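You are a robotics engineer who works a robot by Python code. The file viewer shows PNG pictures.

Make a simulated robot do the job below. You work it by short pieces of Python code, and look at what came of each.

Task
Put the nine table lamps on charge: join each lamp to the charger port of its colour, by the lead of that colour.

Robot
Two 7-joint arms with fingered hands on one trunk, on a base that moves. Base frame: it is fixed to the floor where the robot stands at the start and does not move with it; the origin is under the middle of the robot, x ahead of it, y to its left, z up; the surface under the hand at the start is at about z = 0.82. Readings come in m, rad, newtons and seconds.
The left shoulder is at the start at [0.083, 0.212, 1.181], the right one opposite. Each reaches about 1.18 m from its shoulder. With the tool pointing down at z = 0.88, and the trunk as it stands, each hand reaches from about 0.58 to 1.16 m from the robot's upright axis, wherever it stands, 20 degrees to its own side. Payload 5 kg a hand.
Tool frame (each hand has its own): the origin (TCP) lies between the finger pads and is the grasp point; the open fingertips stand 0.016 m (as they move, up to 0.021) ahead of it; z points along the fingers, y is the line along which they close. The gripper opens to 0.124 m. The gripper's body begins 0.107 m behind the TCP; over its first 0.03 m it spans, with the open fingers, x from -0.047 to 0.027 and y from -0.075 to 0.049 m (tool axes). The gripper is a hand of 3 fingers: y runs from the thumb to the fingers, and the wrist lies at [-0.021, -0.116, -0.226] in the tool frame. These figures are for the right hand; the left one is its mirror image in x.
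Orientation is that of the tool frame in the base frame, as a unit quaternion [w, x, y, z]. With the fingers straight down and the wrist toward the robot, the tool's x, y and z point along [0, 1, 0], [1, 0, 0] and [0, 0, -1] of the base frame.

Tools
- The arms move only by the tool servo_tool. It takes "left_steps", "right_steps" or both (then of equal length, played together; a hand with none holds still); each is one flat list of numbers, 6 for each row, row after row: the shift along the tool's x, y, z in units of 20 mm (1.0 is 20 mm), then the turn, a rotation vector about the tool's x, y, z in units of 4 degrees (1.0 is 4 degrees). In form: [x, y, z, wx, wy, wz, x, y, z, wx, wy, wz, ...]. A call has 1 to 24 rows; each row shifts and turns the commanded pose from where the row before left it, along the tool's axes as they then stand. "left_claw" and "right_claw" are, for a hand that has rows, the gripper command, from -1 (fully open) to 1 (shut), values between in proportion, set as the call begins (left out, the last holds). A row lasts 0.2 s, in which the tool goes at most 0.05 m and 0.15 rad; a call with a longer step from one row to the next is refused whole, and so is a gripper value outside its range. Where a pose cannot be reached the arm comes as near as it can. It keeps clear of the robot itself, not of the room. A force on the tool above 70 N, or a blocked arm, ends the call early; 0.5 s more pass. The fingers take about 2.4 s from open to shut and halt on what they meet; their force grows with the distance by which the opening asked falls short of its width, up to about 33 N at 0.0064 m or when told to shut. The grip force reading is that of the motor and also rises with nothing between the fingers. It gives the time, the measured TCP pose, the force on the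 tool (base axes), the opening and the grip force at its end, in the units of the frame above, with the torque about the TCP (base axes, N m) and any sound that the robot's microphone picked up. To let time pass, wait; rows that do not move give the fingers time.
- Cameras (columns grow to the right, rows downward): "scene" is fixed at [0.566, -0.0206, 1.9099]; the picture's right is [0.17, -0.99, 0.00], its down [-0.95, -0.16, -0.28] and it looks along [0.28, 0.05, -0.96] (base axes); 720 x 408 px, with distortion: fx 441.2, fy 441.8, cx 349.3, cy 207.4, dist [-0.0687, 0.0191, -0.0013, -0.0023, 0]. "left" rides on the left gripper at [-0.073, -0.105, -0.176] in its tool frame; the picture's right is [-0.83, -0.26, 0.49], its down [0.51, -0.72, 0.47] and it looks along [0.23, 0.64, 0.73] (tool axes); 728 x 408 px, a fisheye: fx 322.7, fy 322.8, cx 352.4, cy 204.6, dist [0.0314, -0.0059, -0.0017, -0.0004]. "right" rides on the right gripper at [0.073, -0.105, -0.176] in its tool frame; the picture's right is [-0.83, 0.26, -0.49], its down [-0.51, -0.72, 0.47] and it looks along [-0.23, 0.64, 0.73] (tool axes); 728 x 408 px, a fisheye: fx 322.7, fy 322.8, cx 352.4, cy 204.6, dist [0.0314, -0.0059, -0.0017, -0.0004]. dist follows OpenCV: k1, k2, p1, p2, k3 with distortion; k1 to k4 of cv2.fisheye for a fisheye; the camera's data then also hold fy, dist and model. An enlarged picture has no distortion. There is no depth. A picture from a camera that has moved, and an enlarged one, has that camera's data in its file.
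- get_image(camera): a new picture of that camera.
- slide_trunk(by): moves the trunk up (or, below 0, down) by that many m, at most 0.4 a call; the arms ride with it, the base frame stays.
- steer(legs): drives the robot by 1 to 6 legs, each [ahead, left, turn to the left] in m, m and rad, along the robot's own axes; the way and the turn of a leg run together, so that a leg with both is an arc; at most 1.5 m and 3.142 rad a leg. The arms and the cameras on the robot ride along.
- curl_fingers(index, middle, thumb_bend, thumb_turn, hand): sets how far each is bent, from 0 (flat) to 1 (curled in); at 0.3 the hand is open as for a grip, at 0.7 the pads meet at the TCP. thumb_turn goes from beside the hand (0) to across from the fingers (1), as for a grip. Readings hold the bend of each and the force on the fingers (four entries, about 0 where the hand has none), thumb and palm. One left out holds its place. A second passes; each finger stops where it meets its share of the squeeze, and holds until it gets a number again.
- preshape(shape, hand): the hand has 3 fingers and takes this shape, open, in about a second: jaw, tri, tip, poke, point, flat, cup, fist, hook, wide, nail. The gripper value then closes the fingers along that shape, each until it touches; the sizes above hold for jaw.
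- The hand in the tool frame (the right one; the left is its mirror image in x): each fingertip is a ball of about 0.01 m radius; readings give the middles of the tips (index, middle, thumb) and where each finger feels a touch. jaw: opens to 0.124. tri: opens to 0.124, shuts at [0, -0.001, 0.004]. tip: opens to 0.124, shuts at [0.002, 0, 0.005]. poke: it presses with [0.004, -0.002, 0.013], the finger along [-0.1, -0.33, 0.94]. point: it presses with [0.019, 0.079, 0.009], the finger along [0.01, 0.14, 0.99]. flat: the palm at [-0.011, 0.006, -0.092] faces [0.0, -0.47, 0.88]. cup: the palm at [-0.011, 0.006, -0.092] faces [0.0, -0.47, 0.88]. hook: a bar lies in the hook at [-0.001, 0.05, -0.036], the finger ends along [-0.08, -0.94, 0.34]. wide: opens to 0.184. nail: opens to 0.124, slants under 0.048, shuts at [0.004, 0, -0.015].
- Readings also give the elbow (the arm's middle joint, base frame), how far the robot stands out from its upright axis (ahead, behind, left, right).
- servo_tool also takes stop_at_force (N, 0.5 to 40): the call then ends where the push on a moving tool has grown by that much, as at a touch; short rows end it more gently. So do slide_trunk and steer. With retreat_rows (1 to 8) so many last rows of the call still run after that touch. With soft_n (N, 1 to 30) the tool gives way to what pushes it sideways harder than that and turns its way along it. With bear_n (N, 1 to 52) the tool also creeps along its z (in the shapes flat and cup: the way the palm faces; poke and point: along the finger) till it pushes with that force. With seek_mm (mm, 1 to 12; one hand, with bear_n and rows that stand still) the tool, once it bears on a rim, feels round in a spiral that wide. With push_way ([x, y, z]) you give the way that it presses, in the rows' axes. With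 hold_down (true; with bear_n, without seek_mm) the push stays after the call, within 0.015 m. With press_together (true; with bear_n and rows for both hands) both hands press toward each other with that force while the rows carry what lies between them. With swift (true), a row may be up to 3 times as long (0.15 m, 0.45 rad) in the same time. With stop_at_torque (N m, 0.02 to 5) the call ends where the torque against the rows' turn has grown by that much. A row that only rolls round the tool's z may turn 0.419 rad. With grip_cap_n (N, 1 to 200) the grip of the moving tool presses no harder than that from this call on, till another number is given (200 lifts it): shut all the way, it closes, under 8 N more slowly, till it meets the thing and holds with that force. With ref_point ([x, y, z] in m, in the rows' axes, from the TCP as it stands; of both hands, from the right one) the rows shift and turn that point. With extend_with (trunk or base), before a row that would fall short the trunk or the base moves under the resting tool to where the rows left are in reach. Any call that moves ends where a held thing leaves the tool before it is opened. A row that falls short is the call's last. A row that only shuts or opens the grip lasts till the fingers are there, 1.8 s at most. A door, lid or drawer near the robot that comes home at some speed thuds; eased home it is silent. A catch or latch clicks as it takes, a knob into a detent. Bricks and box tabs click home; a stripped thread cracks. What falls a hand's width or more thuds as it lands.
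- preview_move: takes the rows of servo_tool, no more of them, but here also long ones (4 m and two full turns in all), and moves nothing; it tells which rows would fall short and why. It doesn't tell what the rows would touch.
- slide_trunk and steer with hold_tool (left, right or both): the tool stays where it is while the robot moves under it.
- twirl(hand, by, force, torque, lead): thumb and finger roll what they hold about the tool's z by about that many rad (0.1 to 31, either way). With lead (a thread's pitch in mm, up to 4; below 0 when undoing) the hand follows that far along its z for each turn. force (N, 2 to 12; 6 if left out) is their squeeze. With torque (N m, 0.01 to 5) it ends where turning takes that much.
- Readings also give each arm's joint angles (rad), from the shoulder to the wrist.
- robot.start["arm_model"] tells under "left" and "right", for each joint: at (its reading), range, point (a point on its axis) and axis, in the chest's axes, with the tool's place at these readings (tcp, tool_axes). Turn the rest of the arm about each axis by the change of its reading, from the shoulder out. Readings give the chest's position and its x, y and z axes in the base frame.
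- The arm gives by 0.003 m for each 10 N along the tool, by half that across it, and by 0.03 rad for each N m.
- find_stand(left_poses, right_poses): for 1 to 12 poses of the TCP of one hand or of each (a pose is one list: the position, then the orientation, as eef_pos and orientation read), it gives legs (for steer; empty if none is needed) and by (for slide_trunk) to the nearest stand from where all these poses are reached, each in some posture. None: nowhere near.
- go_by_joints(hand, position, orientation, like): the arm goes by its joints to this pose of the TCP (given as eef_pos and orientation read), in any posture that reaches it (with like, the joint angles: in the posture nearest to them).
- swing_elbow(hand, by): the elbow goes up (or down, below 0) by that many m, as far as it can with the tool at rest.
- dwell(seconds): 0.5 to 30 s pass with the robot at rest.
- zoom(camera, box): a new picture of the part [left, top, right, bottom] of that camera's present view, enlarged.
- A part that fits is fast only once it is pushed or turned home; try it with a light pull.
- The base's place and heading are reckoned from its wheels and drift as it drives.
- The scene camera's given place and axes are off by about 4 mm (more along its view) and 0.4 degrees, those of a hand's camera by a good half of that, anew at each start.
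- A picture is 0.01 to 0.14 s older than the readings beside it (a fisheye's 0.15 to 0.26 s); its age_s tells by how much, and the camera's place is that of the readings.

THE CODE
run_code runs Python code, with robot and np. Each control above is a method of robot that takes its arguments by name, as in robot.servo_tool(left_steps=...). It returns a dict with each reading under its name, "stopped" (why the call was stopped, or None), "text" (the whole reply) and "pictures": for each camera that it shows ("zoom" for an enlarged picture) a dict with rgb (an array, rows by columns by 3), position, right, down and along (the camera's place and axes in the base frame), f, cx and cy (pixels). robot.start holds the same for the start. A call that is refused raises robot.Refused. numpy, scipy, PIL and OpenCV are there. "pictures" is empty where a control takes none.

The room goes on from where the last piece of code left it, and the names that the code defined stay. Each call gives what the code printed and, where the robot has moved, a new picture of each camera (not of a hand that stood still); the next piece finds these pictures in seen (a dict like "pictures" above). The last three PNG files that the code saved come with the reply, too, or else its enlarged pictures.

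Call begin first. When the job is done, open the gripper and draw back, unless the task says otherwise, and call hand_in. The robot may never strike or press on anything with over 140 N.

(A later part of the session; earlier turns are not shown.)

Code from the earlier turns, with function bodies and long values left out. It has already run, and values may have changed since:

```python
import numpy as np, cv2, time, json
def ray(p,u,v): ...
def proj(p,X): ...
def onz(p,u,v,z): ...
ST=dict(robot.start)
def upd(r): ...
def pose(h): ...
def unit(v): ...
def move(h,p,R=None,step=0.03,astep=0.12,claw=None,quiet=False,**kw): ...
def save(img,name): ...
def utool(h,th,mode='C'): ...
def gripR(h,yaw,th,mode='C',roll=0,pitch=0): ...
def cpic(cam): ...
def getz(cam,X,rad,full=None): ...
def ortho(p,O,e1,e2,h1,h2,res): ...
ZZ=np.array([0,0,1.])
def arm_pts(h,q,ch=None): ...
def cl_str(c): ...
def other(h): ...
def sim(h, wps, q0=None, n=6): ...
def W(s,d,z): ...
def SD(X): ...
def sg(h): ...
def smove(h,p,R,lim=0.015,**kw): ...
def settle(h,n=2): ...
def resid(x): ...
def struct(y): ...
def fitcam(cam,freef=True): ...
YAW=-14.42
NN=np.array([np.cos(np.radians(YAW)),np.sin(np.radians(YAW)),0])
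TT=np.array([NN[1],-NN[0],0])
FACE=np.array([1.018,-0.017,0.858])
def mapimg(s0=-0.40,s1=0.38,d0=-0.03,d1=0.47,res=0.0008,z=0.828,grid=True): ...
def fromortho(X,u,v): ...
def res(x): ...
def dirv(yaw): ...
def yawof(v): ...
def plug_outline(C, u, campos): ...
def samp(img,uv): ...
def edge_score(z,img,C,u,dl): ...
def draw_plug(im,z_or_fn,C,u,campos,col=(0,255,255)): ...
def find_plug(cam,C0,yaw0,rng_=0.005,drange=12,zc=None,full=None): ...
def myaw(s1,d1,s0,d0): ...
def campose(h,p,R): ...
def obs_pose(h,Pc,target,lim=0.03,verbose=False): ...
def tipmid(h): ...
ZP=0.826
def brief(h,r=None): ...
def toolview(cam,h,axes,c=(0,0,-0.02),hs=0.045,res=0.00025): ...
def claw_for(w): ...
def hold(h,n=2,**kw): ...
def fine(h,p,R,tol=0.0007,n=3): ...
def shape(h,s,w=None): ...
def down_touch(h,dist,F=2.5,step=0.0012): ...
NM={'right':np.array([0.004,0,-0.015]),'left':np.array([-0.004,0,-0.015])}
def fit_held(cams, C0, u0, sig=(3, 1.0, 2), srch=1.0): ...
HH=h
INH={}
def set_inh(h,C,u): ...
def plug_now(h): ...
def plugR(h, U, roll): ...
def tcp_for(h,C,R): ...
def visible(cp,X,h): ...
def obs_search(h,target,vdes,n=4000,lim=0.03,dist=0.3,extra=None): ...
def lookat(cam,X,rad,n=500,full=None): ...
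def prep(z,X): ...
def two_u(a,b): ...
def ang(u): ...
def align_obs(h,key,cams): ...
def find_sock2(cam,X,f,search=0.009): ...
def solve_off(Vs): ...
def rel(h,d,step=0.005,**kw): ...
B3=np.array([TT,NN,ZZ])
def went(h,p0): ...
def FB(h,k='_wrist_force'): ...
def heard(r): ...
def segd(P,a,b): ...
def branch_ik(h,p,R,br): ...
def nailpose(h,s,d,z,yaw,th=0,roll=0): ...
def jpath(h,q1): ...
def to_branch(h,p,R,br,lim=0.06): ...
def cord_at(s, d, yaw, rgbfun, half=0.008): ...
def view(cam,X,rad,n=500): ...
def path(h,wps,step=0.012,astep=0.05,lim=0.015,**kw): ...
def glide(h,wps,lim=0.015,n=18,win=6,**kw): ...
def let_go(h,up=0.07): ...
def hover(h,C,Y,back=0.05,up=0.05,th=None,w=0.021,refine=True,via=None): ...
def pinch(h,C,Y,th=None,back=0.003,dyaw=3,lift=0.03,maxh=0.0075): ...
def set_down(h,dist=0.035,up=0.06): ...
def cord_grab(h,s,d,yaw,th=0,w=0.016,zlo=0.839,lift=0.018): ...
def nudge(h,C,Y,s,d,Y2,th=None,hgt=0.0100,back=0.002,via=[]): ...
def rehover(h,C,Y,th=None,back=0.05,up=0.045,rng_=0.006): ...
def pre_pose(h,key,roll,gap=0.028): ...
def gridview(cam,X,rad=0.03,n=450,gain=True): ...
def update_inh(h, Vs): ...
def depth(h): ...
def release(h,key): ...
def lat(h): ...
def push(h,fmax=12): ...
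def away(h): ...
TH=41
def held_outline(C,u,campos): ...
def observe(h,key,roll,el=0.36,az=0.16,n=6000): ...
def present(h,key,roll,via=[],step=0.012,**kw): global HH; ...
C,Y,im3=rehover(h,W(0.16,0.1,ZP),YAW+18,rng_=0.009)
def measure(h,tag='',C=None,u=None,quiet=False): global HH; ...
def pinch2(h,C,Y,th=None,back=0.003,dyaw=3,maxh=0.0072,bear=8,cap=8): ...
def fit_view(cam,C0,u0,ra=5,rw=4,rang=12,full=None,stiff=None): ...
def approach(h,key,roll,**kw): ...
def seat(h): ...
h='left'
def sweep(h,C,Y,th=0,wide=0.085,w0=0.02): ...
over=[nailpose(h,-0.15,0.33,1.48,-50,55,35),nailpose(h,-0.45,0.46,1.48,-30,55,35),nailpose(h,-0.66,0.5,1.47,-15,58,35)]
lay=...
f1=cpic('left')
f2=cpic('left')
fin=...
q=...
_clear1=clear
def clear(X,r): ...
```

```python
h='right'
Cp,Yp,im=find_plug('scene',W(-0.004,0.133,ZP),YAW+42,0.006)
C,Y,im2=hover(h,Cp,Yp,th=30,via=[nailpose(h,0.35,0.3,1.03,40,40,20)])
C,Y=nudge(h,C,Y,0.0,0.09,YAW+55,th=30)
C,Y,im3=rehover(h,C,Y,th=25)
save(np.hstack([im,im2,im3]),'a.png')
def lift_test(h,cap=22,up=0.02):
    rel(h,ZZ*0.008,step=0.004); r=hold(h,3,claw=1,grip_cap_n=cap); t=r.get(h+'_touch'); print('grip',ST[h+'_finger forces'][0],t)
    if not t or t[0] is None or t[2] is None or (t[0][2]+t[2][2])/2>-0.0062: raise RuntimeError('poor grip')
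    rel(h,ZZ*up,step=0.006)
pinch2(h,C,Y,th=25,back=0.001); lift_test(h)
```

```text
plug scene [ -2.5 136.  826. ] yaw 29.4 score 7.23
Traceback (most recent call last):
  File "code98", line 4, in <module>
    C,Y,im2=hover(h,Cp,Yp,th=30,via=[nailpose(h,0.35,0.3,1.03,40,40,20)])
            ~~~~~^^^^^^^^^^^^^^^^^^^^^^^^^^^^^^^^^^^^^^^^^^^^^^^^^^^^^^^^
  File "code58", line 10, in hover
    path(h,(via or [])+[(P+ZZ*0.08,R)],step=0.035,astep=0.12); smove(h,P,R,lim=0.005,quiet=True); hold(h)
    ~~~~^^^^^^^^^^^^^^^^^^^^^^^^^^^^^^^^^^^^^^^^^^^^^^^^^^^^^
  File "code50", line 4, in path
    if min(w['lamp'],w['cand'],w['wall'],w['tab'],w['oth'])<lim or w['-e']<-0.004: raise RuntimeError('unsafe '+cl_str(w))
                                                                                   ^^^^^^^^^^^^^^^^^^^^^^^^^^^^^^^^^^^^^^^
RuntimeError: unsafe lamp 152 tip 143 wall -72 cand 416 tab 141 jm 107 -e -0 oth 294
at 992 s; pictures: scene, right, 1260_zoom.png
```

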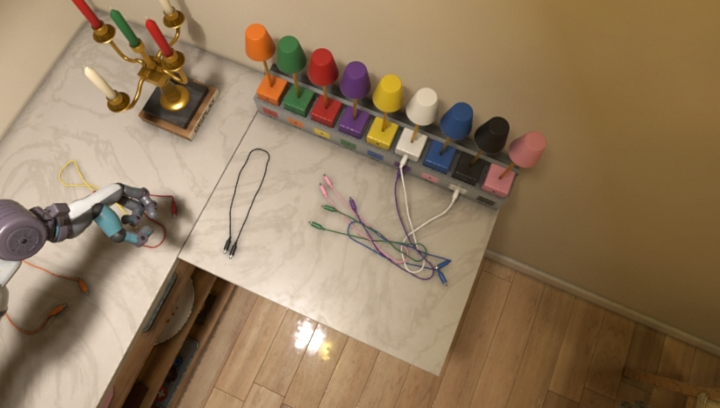

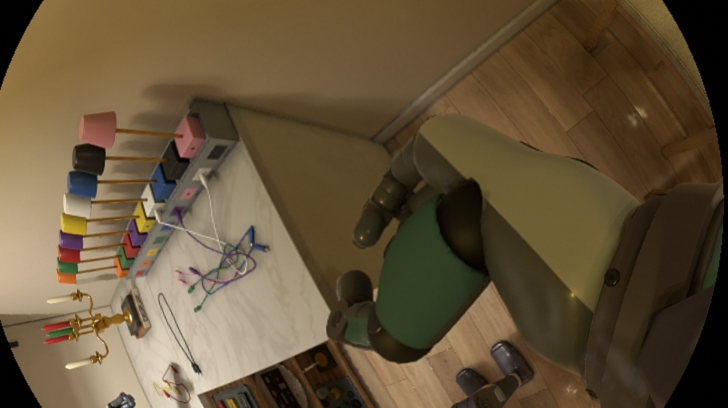

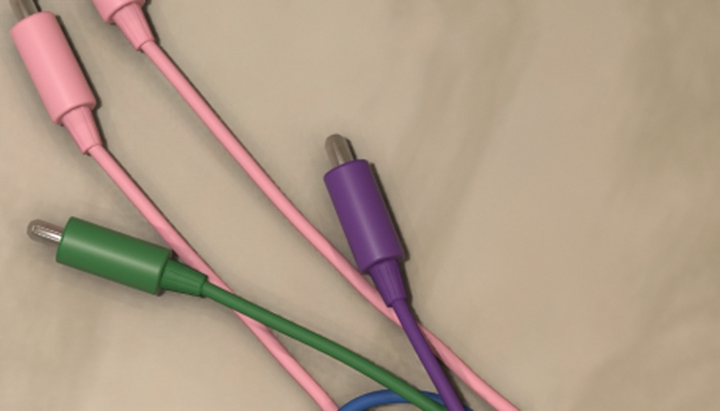

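```python
def clear(X,r):
    c=_clear1(X,r); s=(X-FACE)@TT
    c['wall']=min(c['wall'],(s+0.93-r).min(),(np.hypot(np.maximum(s+0.72,0),np.maximum(1.42-X[:,2],0))-r).min(),(np.hypot(np.maximum(0.95-s,0),np.maximum(X[:,2]-0.95,0))-r).min()); return c
def lift_test(h,cap=22,up=0.02):
    rel(h,ZZ*0.008,step=0.004); r=hold(h,3,claw=1,grip_cap_n=cap); t=r.get(h+'_touch'); print('grip',ST[h+'_finger forces'][0],t)
    if not t or t[0] is None or t[2] is None or (t[0][2]+t[2][2])/2>-0.0062: raise RuntimeError('poor grip')
    rel(h,ZZ*up,step=0.006)
C,Y,im2=hover(h,Cp,Yp,th=25,via=[nailpose(h,0.35,0.27,1.03,40,40,20)])
C,Y=nudge(h,C,Y,0.0,0.095,YAW+40,th=25)
C,Y,im3=rehover(h,C,Y,th=25)
save(np.hstack([im2,im3]),'a.png')
pinch2(h,C,Y,th=25,back=0.001); lift_test(h)
```

```text
path right err [-3.   0.5  0.8] 0.37 F [0.1 0.4 0.3] []
at the plug: lamp 103 tip 108 wall 188 cand 354 tab 19 jm 563 -e -0 oth 255 [2.222, 0.344, -1.988, 1.669, -2.238, 1.463, -0.454]
plug right [ -1.5 136.4 826. ] yaw 30.3 score 8.03
nails off by [ 1.9 -0.9 10.2] None
r t 1005.5 SD [  0.1 136.6 821.1] F [0.8, -0.2, 0.8] open 0.0044 grip 3.9 ff [3.7, 0.1, 0.0, 0.1, 3.6, 0.0]
   tips [0.0062, 0.0112, -0.014] [0.0031, -0.015, -0.0154] touch [[0.0001, 0.0034, -0.0069], None, [-0.0009, -0.0083, -0.0056]] stopped None
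path right err [ 0.9  1.  -0.9] 0.35 F [ 0.8 -0.4  1.4] []
[[-0.0005, 0.0046, -0.0059], None, [-0.001, -0.0078, -0.0063]]
plug right [ -3.7  97.8 826. ] yaw 25.6 score 7.98
STOPPED stopped in row 13 (right hand): the force on the tool changed by as much as was asked; the commanded pose now lies on the row's line, as far along as the tool got
nails off by [-0.1 -0.5  4.8] [None, None, [-0.0016, -0.0132, -0.0045]]
pressed: off by [-0.4 -0.6  4.7] [None, None, [-0.0035, -0.0202, -0.0075]] [ 0.8 -0.3  8.1]
r t 1024.6 SD [ -6.   97.2 813.1] F [-2.4, 1.6, 9.7] open 0.0061 grip 7.9 ff [7.8, 0.0, 0.1, 0.0, 13.3, 0.1]
   tips [0.0073, 0.01, -0.0153] [0.0034, -0.0163, -0.0178] touch [[0.0041, 0.0053, -0.0123], None, [0.0017, -0.0114, -0.0096]] stopped None
closed: off by [-1.2 -0.8  2.4]
grip 4.3 [[0.0035, 0.0031, -0.0127], None, [0.0028, -0.0078, -0.012]]
at 1028 s; pictures: scene, right, a.png
```

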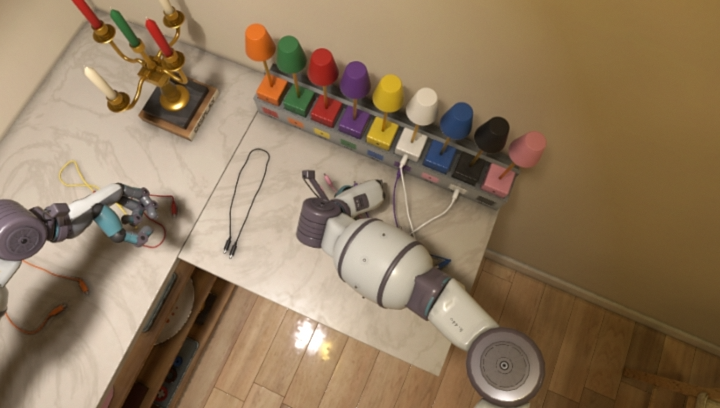

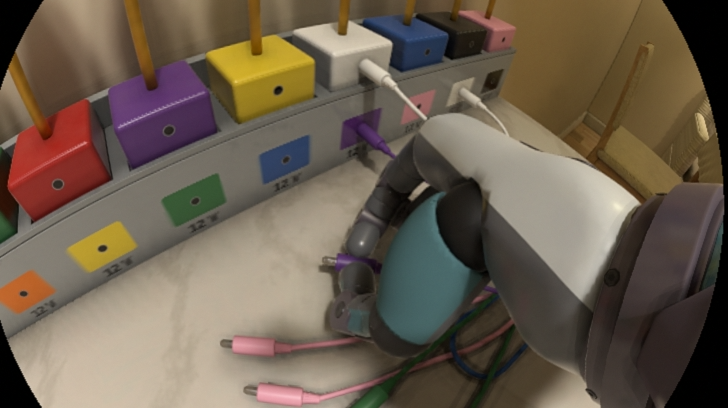

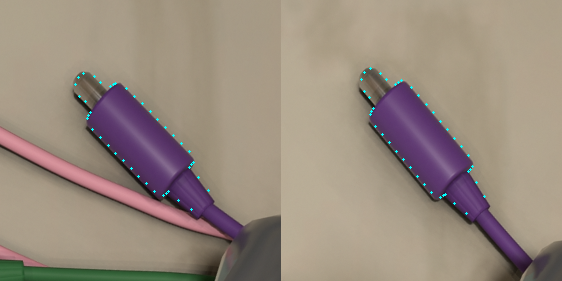

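```python
r=hold(h,4,claw=1,grip_cap_n=26); brief(h,r)
path(h,[nailpose(h,0.06,0.15,1.0,40,30,15),nailpose(h,0.05,0.15,1.2,40,40,25),nailpose(h,0.0,0.12,1.27,40,45,30)],step=0.005,stop_at_force=3); hold(h)
save(view('left',W(0.1,0.17,0.87),0.17,450) if visible(cpic('left'),W(0.1,0.17,0.87),'left') else np.zeros((8,8,3)),'a.png')
```

```text
r t 1028.4 SD [ -4.3  94.9 836.7] F [0.2, -0.6, -0.1] open 0.0022 grip 11.6 ff [10.4, 0.0, 0.0, 0.1, 9.8, 0.1]
   tips [0.0071, 0.0085, -0.014] [0.0025, -0.0145, -0.0167] touch [[0.0038, 0.0025, -0.0101], None, [0.0053, -0.0076, -0.0103]] stopped None
path right err [-2.   1.3  0.4] 0.42 F [-0.6 -0.1 -1.2] []
at 1050 s; pictures: scene, right, a.png
```

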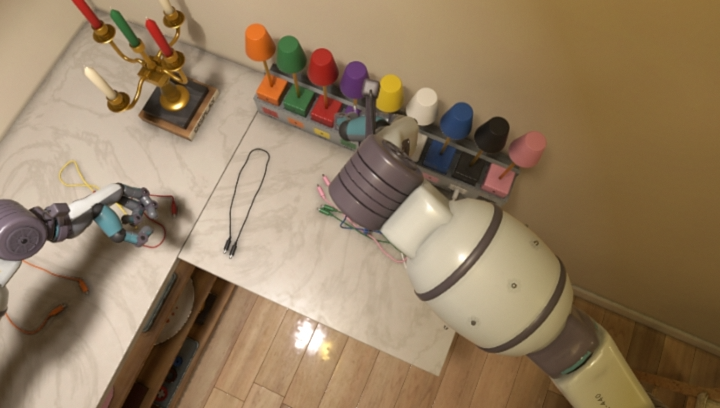

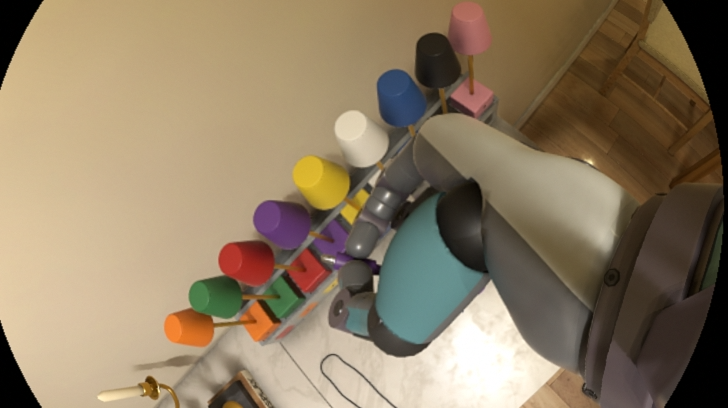

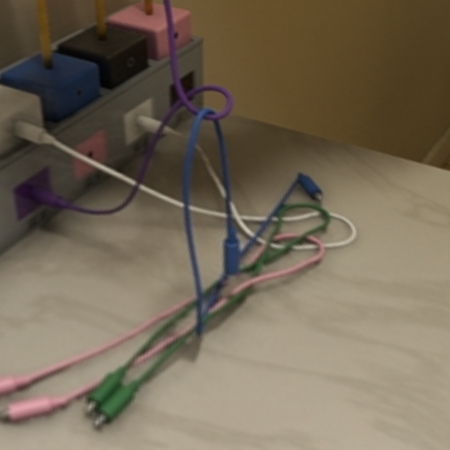

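```python
path('left',[(W(-0.2,0.3,0.95),gripR('left',YAW-60,65,'C',-30))],step=0.035,astep=0.12); hold('left')
f=cpic('left'); 
save(np.hstack([gridview('left',W(0.09,0.15,0.92),0.13,500),gridview('left',W(0.1,0.15,0.98),0.05,500)]),'a.png')
```

```text
path left err [ 0.2 -0.7 -1.2] 0.22 F [-0.4 -0.4  0. ] []
at 1052 s; pictures: scene, left, a.png
```

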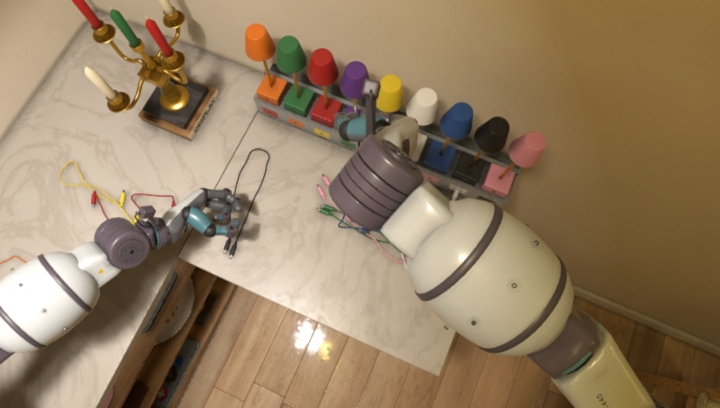

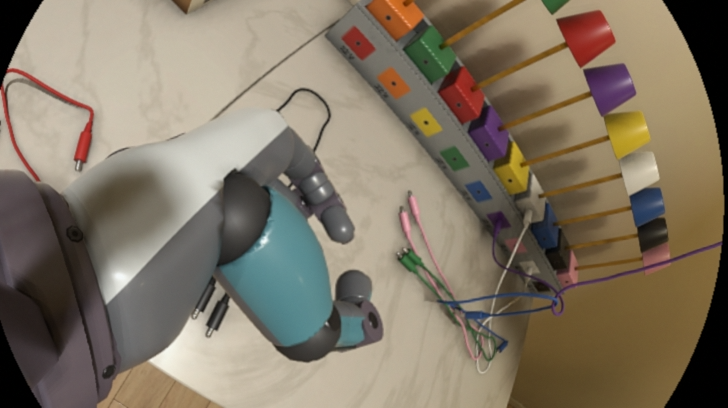

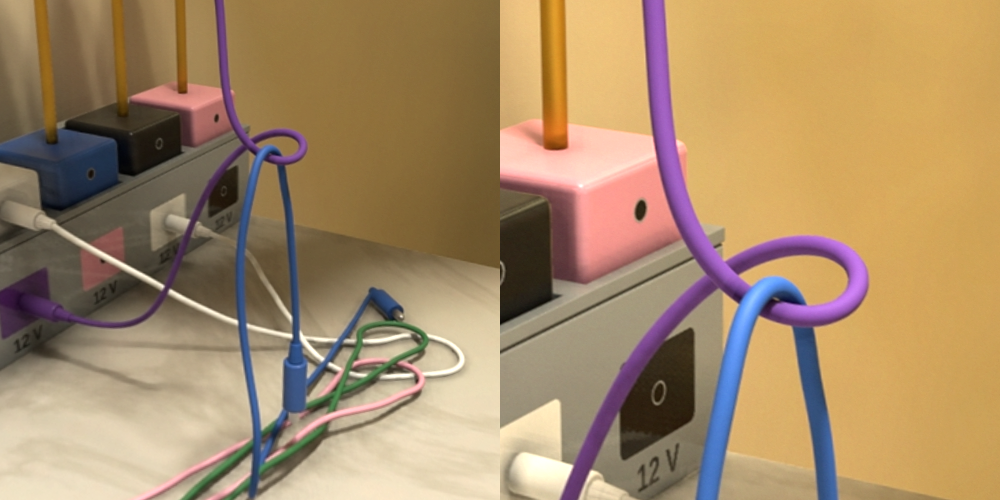

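```python
h='left'
w=[nailpose(h,0.02,0.34,0.95,-85,20,10),nailpose(h,0.1,0.3,0.91,-90,0,0)]
print(cl_str(sim(h,w)[0]),cl_str(sim(h,w+[nailpose(h,0.165,0.228,0.83,-90),nailpose(h,0.32,0.38,0.9,-120)])[0]))
path(h,w,step=0.03,astep=0.12); hold(h)
def cammap(cam,s0,s1,d0,d1,res,z=0.823):
    O=W((s0+s1)/2,(d0+d1)/2,z); zz=getz(cam,O,max(s1-s0,d1-d0)*0.6); out=ortho(zz,O,TT,-NN,(s1-s0)/2,(d1-d0)/2,res)
    m=np.percentile(out,90); out=np.clip(out*min(2.0,200/max(m,1)),0,255).astype(np.uint8)
    for s in np.arange(np.ceil(s0/0.05)*0.05,s1,0.05):
        x=int(round((s-s0)/res)); cv2.putText(out,'%d'%round(s*1000),(x-12,14),0,0.38,(0,0,0),1,cv2.LINE_AA)
        for d in np.arange(np.ceil(d0/0.05)*0.05,d1,0.05): cv2.drawMarker(out,(x,int(round((d-d0)/res))),(0,90,90),cv2.MARKER_CROSS,6,1)
    for d in np.arange(np.ceil(d0/0.05)*0.05,d1,0.05): cv2.putText(out,'%d'%round(d*1000),(2,int(round((d-d0)/res))+4),0,0.38,(0,0,0),1,cv2.LINE_AA)
    return out
save(cammap('left',-0.02,0.3,0.1,0.3,0.00035),'a.png')
```

```text
lamp 243 tip 269 wall 263 cand 244 tab 105 jm 466 -e -0 oth 189 lamp 170 tip 197 wall 255 cand 244 tab 25 jm 466 -e -0 oth 145
path left err [ 0.1  1.5 -1.2] 0.17 F [0.1 0.2 0.6] []
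at 1057 s; pictures: scene, left, a.png
```

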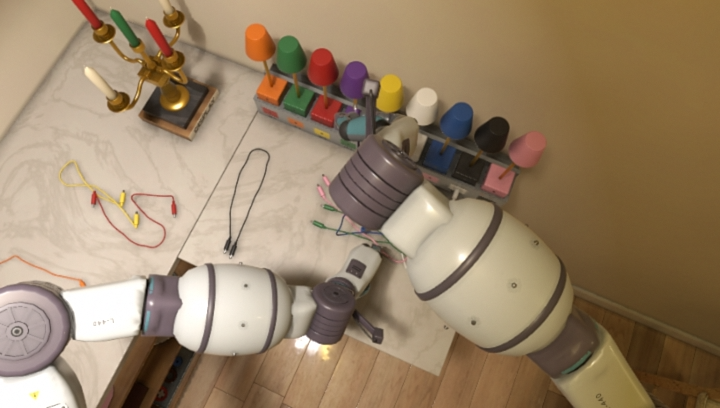

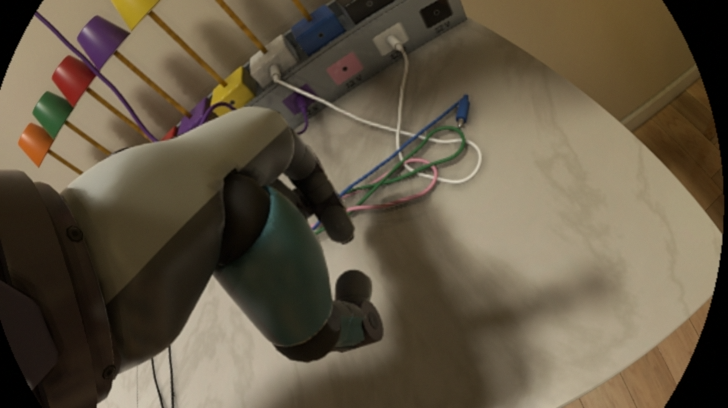

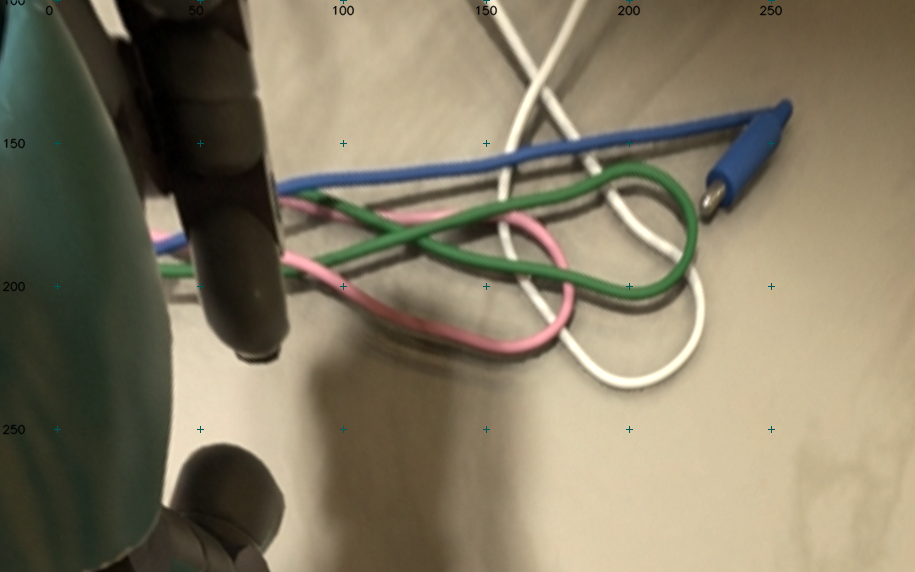

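```python
def cord_grab(h,s,d,yaw,th=0,roll=0,w=0.016,zlo=0.841,lift=0.018,bear=4):
    shape(h,'nail',w)
    smove(h,*nailpose(h,s,d,0.90,yaw,th,roll),quiet=True); smove(h,*nailpose(h,s,d,0.857,yaw,th,roll),lim=0.005,quiet=True)
    fine(h,*nailpose(h,s,d,zlo,yaw,th,roll),tol=0.001)
    r=down_touch(h,0.018); p,R=pose(h); print('nails at',(SD(p+R@NM[h])*1000).round(1),r.get(h+'_touch'))
    i0=gridview(h,W(s,d,0.823),0.035,300)
    r=hold(h,8,claw=1,bear_n=bear,grip_cap_n=12,push_way=list(utool(h,th)[1]))
    r=rel(h,ZZ*0.008,step=0.004); hold(h,2,claw=1,grip_cap_n=30); r=rel(h,ZZ*(lift-0.008),step=0.005); brief(h,r)
    p,R=pose(h); return np.hstack([i0,gridview(h,p+R@NM[h],0.05,300)])
im=cord_grab(h,0.142,0.2205,-102,roll=-4)
save(im,'a.png')
```

```text
STOPPED stopped in row 13 (left hand): the force on the tool changed by as much as was asked; the commanded pose now lies on the row's line, as far along as the tool got
nails at [140.6 221.2 830.7] None
l t 1072.8 SD [137.3 218.2 832.1] F [0.2, -0.3, 0.6] open 0.0 grip 30.0 ff [0.1, 0.1, 0.1, 0.1, 0.0, 0.0]
   tips [-0.0074, 0.004, -0.0165] [-0.0033, -0.007, -0.0162] touch None stopped None
at 1073 s; pictures: scene, left, a.png
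```

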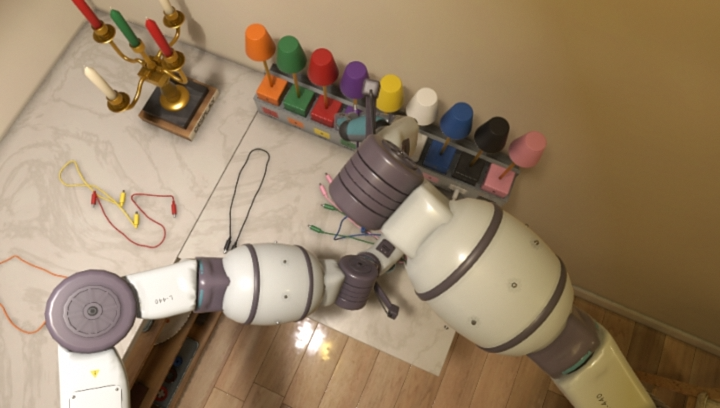

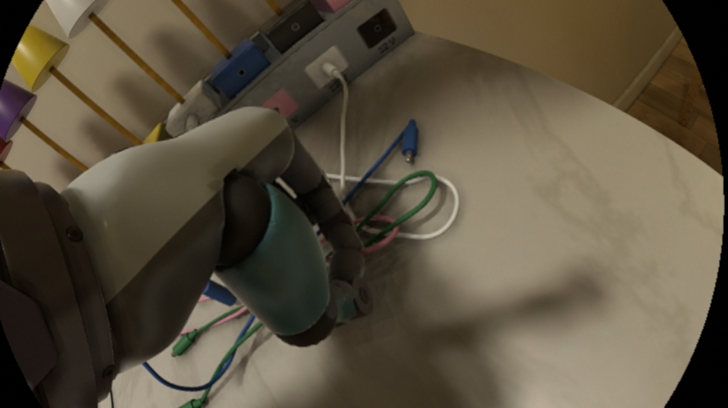

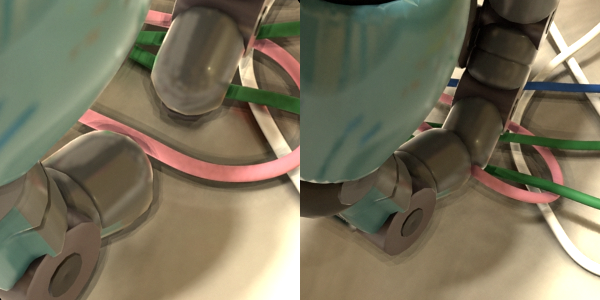

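```python
rel(h,ZZ*0.012-NN*0.02,step=0.004); hold(h)
p,R=pose(h); save(np.hstack([gridview(h,p+R@NM[h]+TT*0.015,0.035,450),gridview(h,p+R@NM[h]+TT*0.02,0.09,450)]),'a.png')
```

```text
at 1075 s; pictures: scene, left, a.png
```

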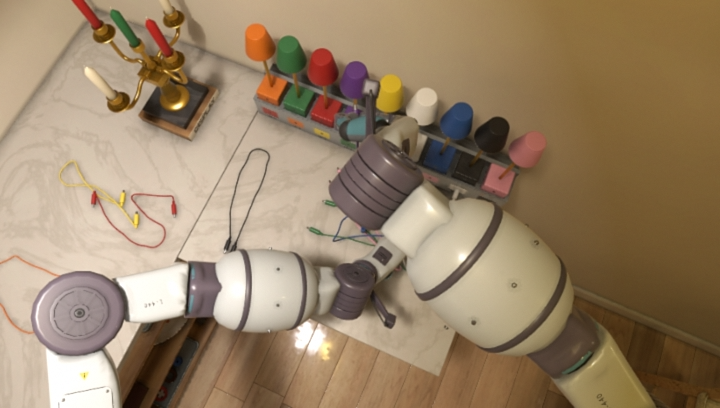

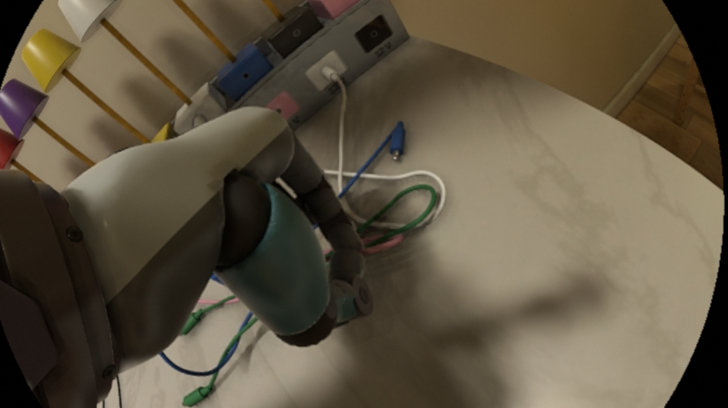

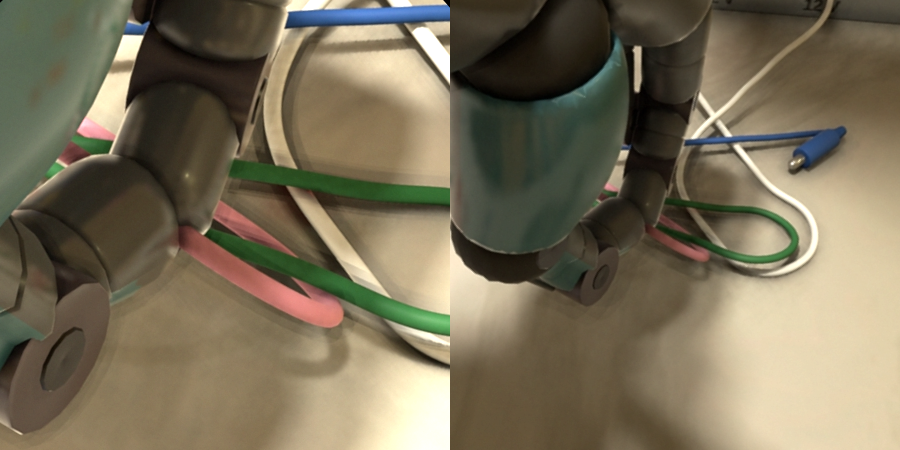

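```python
path(h,[nailpose(h,0.23,0.27,0.845,-85,0,0),nailpose(h,0.29,0.31,0.845,-70,0,0)],step=0.005,lim=0.005); hold(h)
```

```text
path left err [ 0.1  0.8 -0.1] 0.48 F [ 0.4 -0.3  0.3] []
at 1083 s; pictures: scene, left
```

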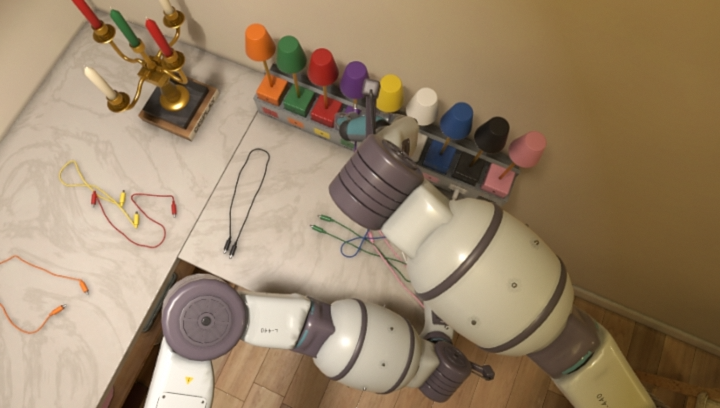

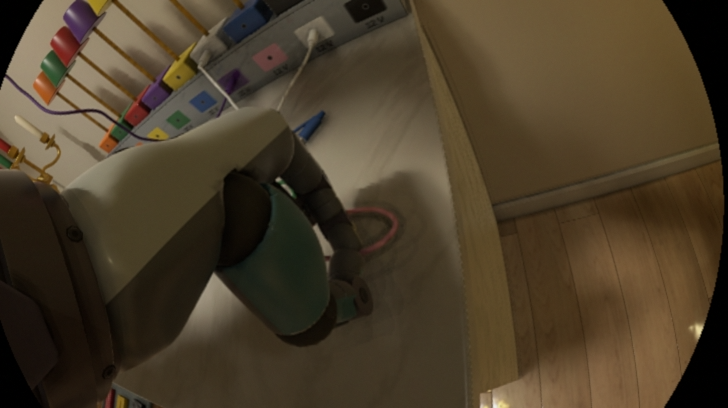

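```python
best=None; p,R=pose('right'); P=p+R@NM['right']
for yw in(-20,0,20,40,60,80):
  for th in(10,25,45):
    for ro in(-20,0,20,40):
        R2=gripR('right',YAW+yw,th,'C',ro); p2=P-R2@NM['right']; cp=campose('right',p2,R2)
        if all(visible(cp,W(*x),'right') for x in((0.03,0.18,0.83),(0.15,0.2,0.83))):
            w,q=sim('right',[(p2,R2)]); print(yw,th,ro,cl_str(w))
save(mapimg(-0.12,0.2,0.1,0.33,0.00045),'m1.png')
```

```text
-20 10 0 lamp 177 tip 140 wall 139 cand 331 tab 334 jm 0 -e -99 oth -9
at 1083 s; pictures: m1.png
```

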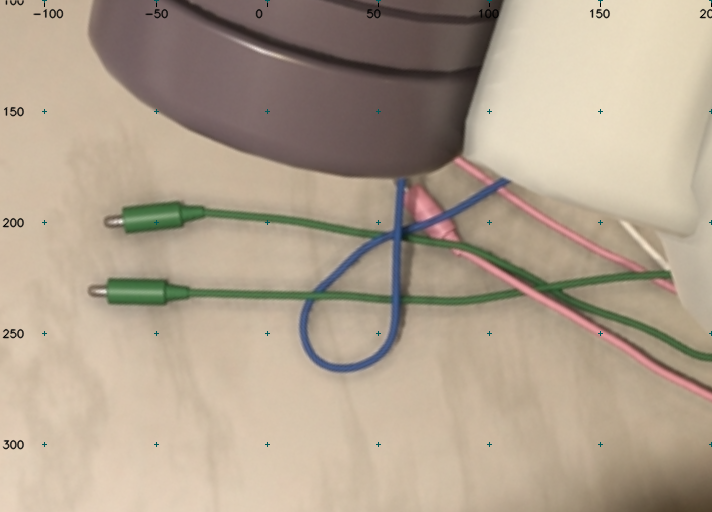

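```python
path(h,[nailpose(h,0.31,0.35,0.845,-70,0,0),nailpose(h,0.3,0.405,0.845,-85,0,0)],step=0.004,lim=0.005); hold(h)
save(mapimg(-0.12,0.36,0.1,0.45,0.0007),'m1.png')
```

```text
path left err [ 0.1 -1.1  0.9] 0.37 F [ 0.4  0.2 -0.3] []
at 1090 s; pictures: scene, left, m1.png
```

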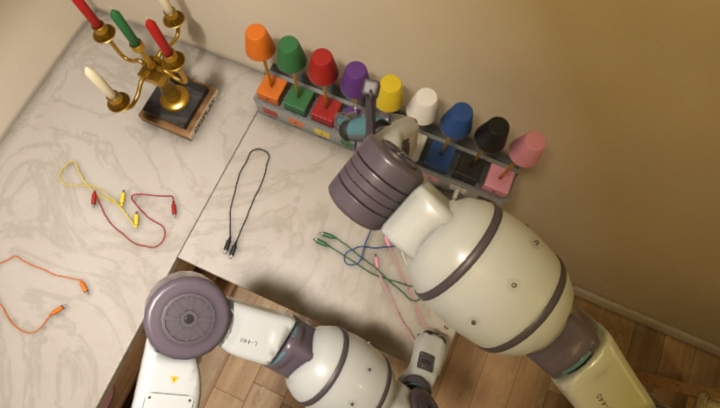

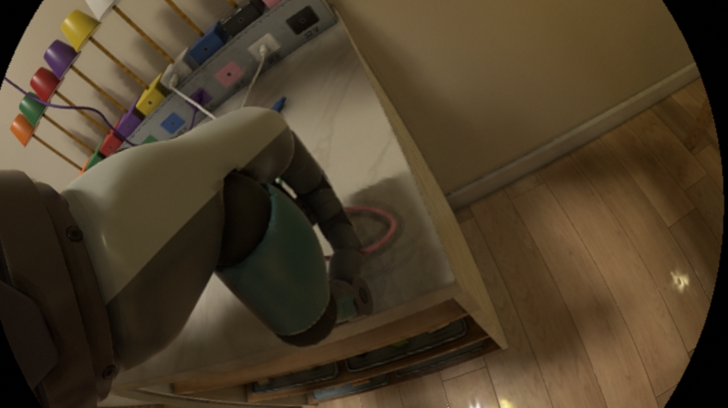

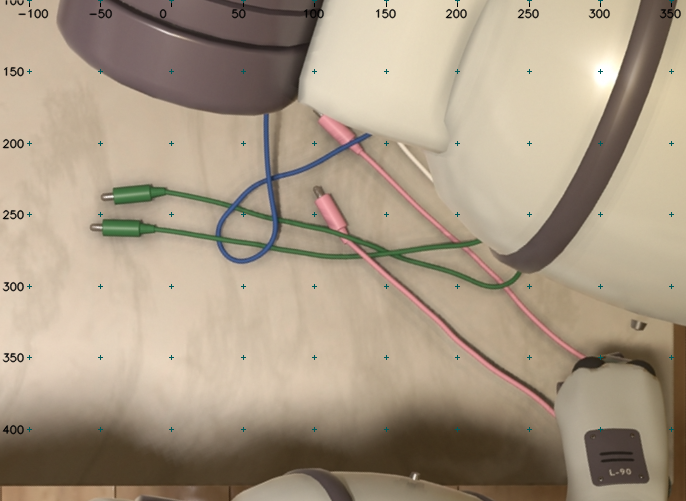

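```python
path(h,[nailpose(h,0.29,0.4,0.836,-85,0,0)],step=0.004,lim=0.005); let_go(h,0.06)
path(h,[nailpose(h,0.0,0.42,0.95,-80,30,15),(W(-0.27,0.42,0.97),gripR('left',YAW-45,65,'C',-30))],step=0.035,astep=0.12); hold(h)
h='right'
path(h,[nailpose(h,-0.08,0.12,1.24,45,45,30),nailpose(h,-0.13,0.13,1.18,50,42,28)],step=0.005,stop_at_force=3); hold(h)
save(gridview('left',W(0.0,0.15,0.9),0.17,500),'a.png')
```

```text
path left err [ 0.6  0.5 -1.3] 0.21 F [0.4 0.2 0. ] []
path left err [ 0.8 -2.   1.5] 0.16 F [-0.1  0.2 -0.9] []
path right err [0.8 0.2 0.4] 0.34 F [-0.1 -0.1  0.1] []
at 1107 s; pictures: scene, right, left, a.png
```

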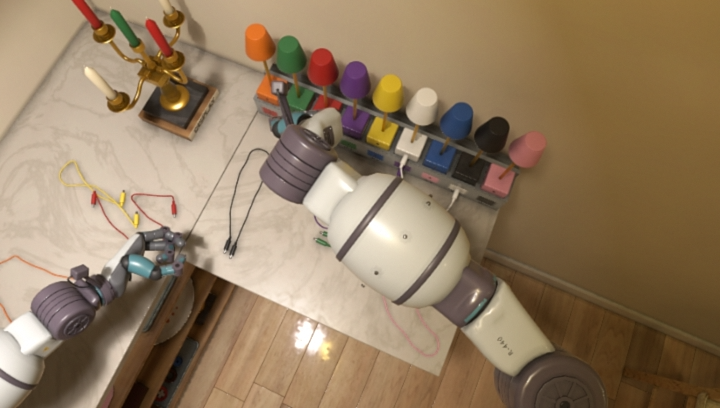

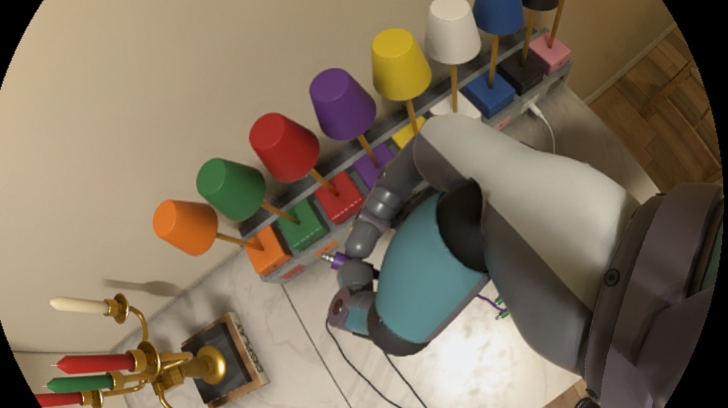

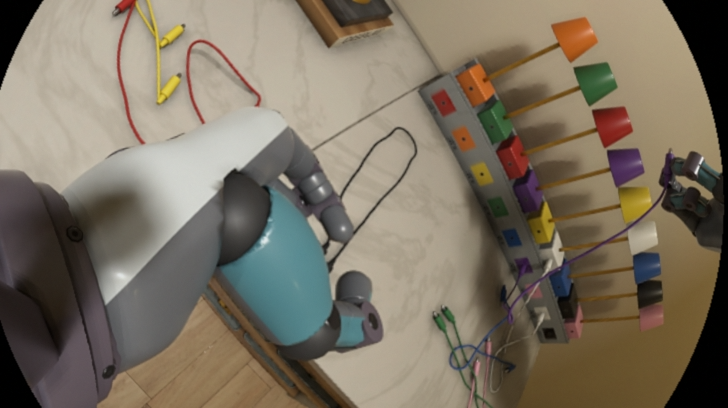

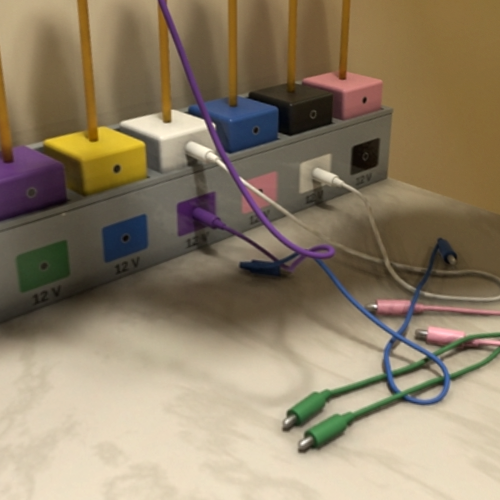

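```python
f=cpic('left'); z=getz('left',W(0.0,0.15,0.9),0.23,f)
o,d=ray(f,*proj(f,W(0.0,0.15,0.9))); v=unit(W(0.0,0.15,0.9)-f['position']); e1=unit(np.cross(v,ZZ)); e2=np.cross(v,e1)
X=W(0.0,0.15,0.9)+e1*(290-250)*0.00068+e2*(258-250)*0.00068
save(gridview('left',X,0.05,600),'a.png')
```

```text
at 1107 s; pictures: a.png
```

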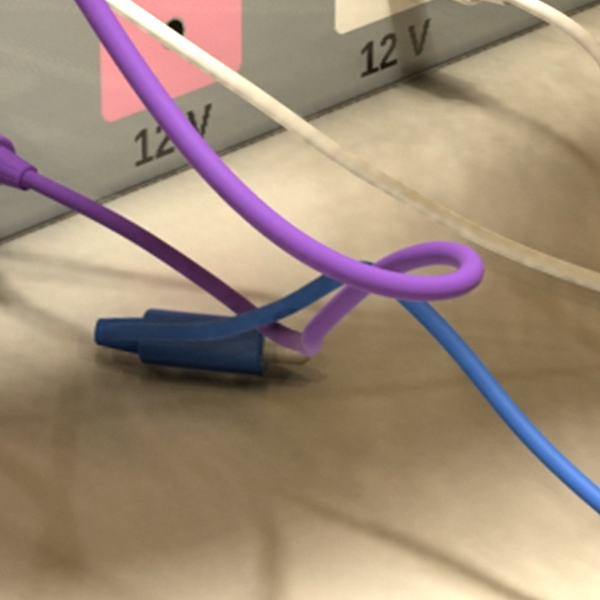

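```python
INH[h]=(np.array([0.003,-0.002,-0.01]),unit(utool(h,25)[0]+[0,-0.05,0]))
Rl=plugR(h,dirv(YAW+45),0)
path('left',[(W(-0.45,0.5,1.05),gripR('left',YAW-45,55,'C',-30))],step=0.035,astep=0.12)
path(h,[nailpose(h,-0.17,0.14,1.05,50,35,15),nailpose(h,-0.185,0.15,0.92,48,27,5),(tcp_for(h,W(-0.18,0.15,0.85),Rl),Rl)],step=0.005,stop_at_force=3,lim=0.008); hold(h)
set_down(h)
away('right')
save(mapimg(res=0.001),'map.png')
save(mapimg(-0.08,0.3,0.03,0.33,0.00045),'m1.png')
```

```text
path left err [-1.7  1.1  0.4] 0.22 F [-0.3 -0.5  1.1] []
path right err [-0.3  1.3 -0.7] 0.59 F [ 0.1  0.  -0.1] []
STOPPED stopped in row 11 (right hand): the force on the tool changed by as much as was asked; the commanded pose now lies on the row's line, as far along as the tool got
down True [-180.  153.  831.]
path right err [2.3 0.4 0.8] 0.52 F [ 0.2  0.4 -0.1] []
at 1136 s; pictures: scene, right, left, map.png, m1.png
```

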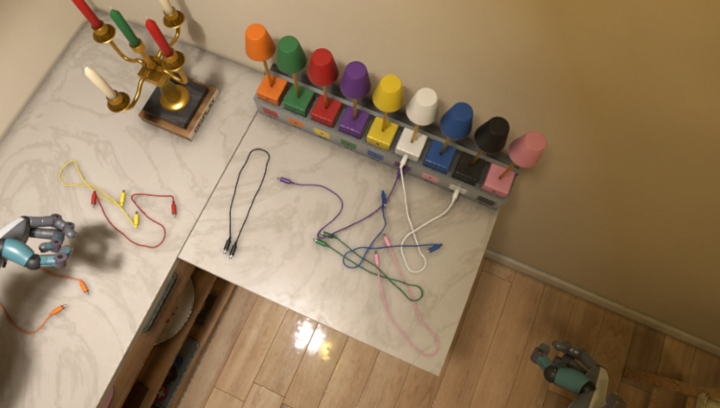

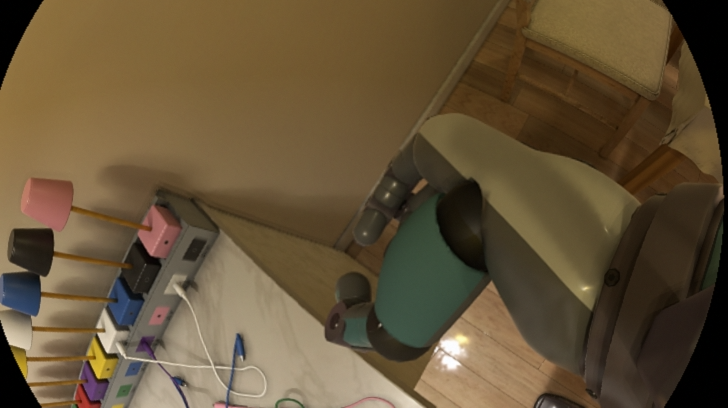

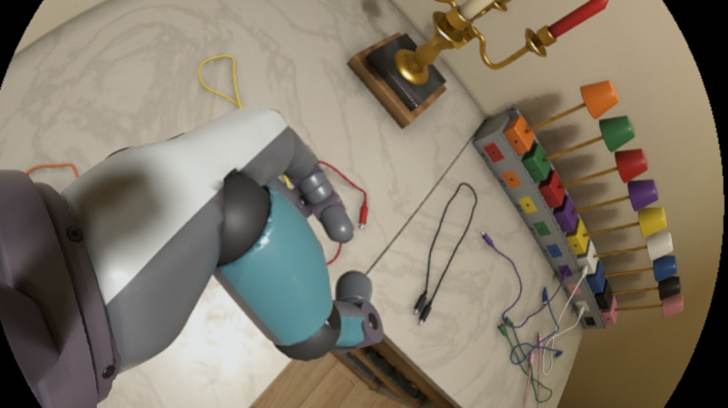

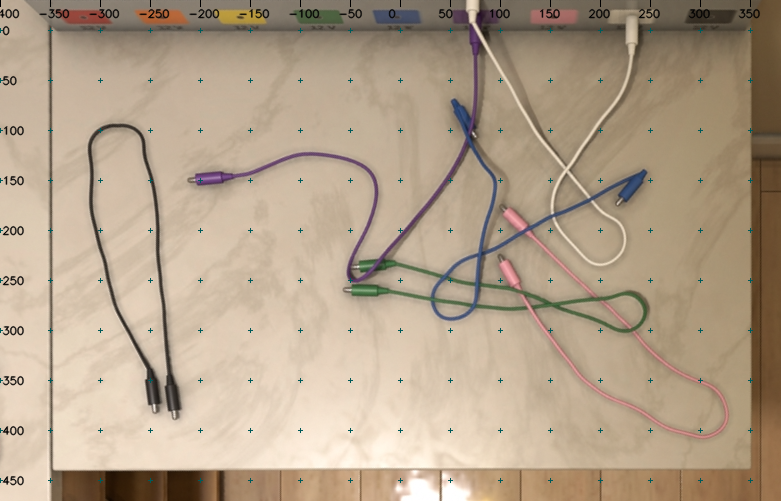

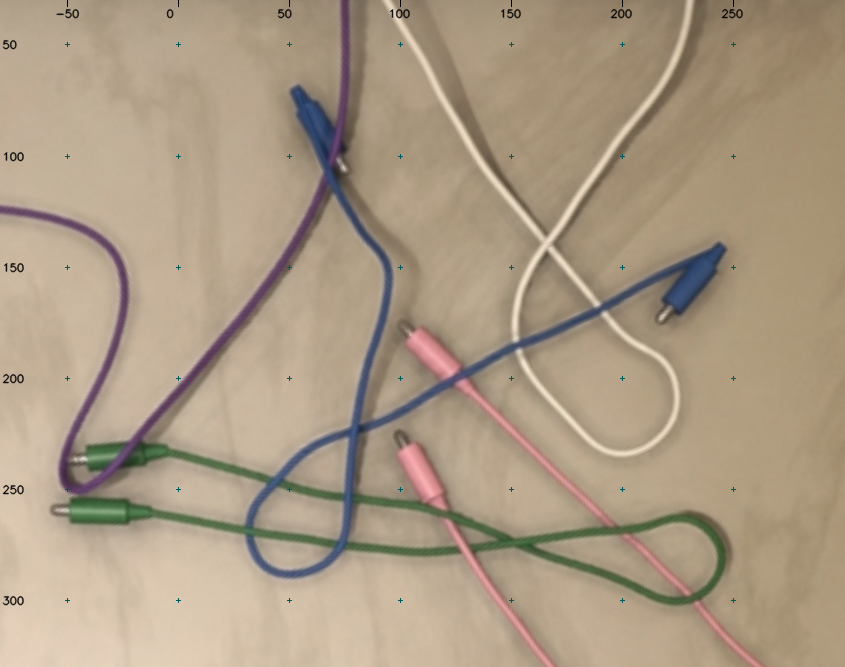

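```python
def nudge(h,C,Y,s,d,Y2,th=None,hgt=0.0100,back=0.002,up=0.001,via=[]):
    th=TH if th is None else th
    R=gripR(h,Y-3*sg(h),th); G=C-dirv(Y)*back
    move(h,G+ZZ*0.035-R@NM[h],R,quiet=True); fine(h,G+ZZ*0.018-R@NM[h],R,tol=0.001)
    r=down_touch(h,0.018-hgt); p,R_=pose(h); off=B3@(p+R_@NM[h]-G); print('nudge: nails off by',(off*1000).round(1),r.get(h+'_touch'))
    if off[2]>hgt+0.0012:
        r=down_touch(h,off[2]-hgt,F=4); p,R_=pose(h); off=B3@(p+R_@NM[h]-G); print('  again',(off*1000).round(1),r.get(h+'_touch'))
    r=hold(h,6,claw=1,grip_cap_n=4); t=r.get(h+'_touch'); print('  held',ST[h+'_opening'],t)
    if not t or t[0] is None or t[2] is None:
        hold(h,4,claw=claw_for(0.021),grip_cap_n=200); rel(h,ZZ*0.025); raise RuntimeError('not held')
    z=(p+R_@NM[h])[2]; R2=gripR(h,Y2-3*sg(h),th); G2=W(s,d,ZP+hgt)-dirv(Y2)*back
    w=[(p+ZZ*up,R_)]+[(W(a,b,z+up)-R2@NM[h],R2) for a,b in via]+[(G2+ZZ*up-R2@NM[h],R2),(G2+ZZ*0.0005-R2@NM[h],R2)]
    path(h,w,step=0.006,astep=0.05,lim=0.003); r=hold(h); print('  still',r.get(h+'_touch'))
    hold(h,4,claw=claw_for(0.021),grip_cap_n=200); rel(h,ZZ*0.025,step=0.006)
    return W(s,d,ZP),Y2
def pick(h,C,Y,th=None,**kw):
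    pinch2(h,C,Y,th=th,**kw); lift_test(h,cap=22); r=hold(h,3,claw=1,grip_cap_n=22)
    th=TH if th is None else th; ut=utool(h,th)[0]
    INH[h]=(np.array([0.0015*sg(h),-0.004,-0.008]),unit(ut+[0.02*sg(h),-0.1,-0.02]))
    global HH; HH=h
    C_,u_=plug_now(h); a=fit_view(h,C_,u_); print('own view',round(a['score'],2),a['x'].round(1),'squeeze',ST[h+'_finger forces'][0]); save(a['im'],'p.png')
h='right'; TH=40
Cp,Yp,im=find_plug('scene',W(0.1085,0.241,ZP),YAW+31,0.006)
C,Y,im2=hover(h,Cp,Yp)
C,Y=nudge(h,C,Y,0.04,0.345,YAW+45,up=0.014)
C,Y,im3=rehover(h,C,Y)
save(np.hstack([im,im2,im3]),'a.png')
pick(h,C,Y)
```

```text
plug scene [109.7 242.7 826. ] yaw 15.6 score 7.73
path right err [-0.3  1.   2.9] 0.39 F [-0.7 -0.2  0. ] []
at the plug: lamp 229 tip 215 wall 300 cand 517 tab 10 jm 329 -e -0 oth 455 [2.229, 0.494, -2.053, 2.122, -2.414, 1.766, 0.119]
plug right [110.7 245.2 826. ] yaw 15.2 score 7.12
nudge: nails off by [-1.3 -0.6  9.5] None
  held 0.0031 [[0.0001, 0.004, -0.0056], None, [0.0008, -0.0073, -0.0047]]
path right err [0.9 0.3 0.3] 0.21 F [-0.3 -0.1  0.2] []
  still [[-0.0005, 0.0047, -0.0064], None, [-0.0001, -0.0078, -0.006]]
plug right [ 34.6 346.2 826. ] yaw 46.4 score 7.59
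STOPPED stopped in row 11 (right hand): the force on the tool changed by as much as was asked; the commanded pose now lies on the row's line, as far along as the tool got
nails off by [-1.9 -1.5  5.5] None
pressed: off by [-1.  -0.2  4.8] [None, None, [-0.0029, -0.0232, -0.0075]] [ 0.3 -0.8  8.1]
r t 1171.2 SD [ 30.  345.9 815.5] F [-2.0, 1.2, 6.3] open 0.0058 grip 7.9 ff [6.1, 0.0, 0.1, 0.0, 12.6, 0.0]
   tips [0.0058, 0.0095, -0.0148] [0.0054, -0.0172, -0.0163] touch [[0.0032, 0.0048, -0.0134], None, [0.0023, -0.0149, -0.0091]] stopped None
closed: off by [-1.6 -1.7  3.5]
grip 7.5 [[0.004, 0.0022, -0.0133], None, [0.0055, -0.0078, -0.0121]]
own view 5.24 [-1.9  1.1  0.1] squeeze 7.4
at 1175 s; pictures: scene, right, a.png, p.png
```

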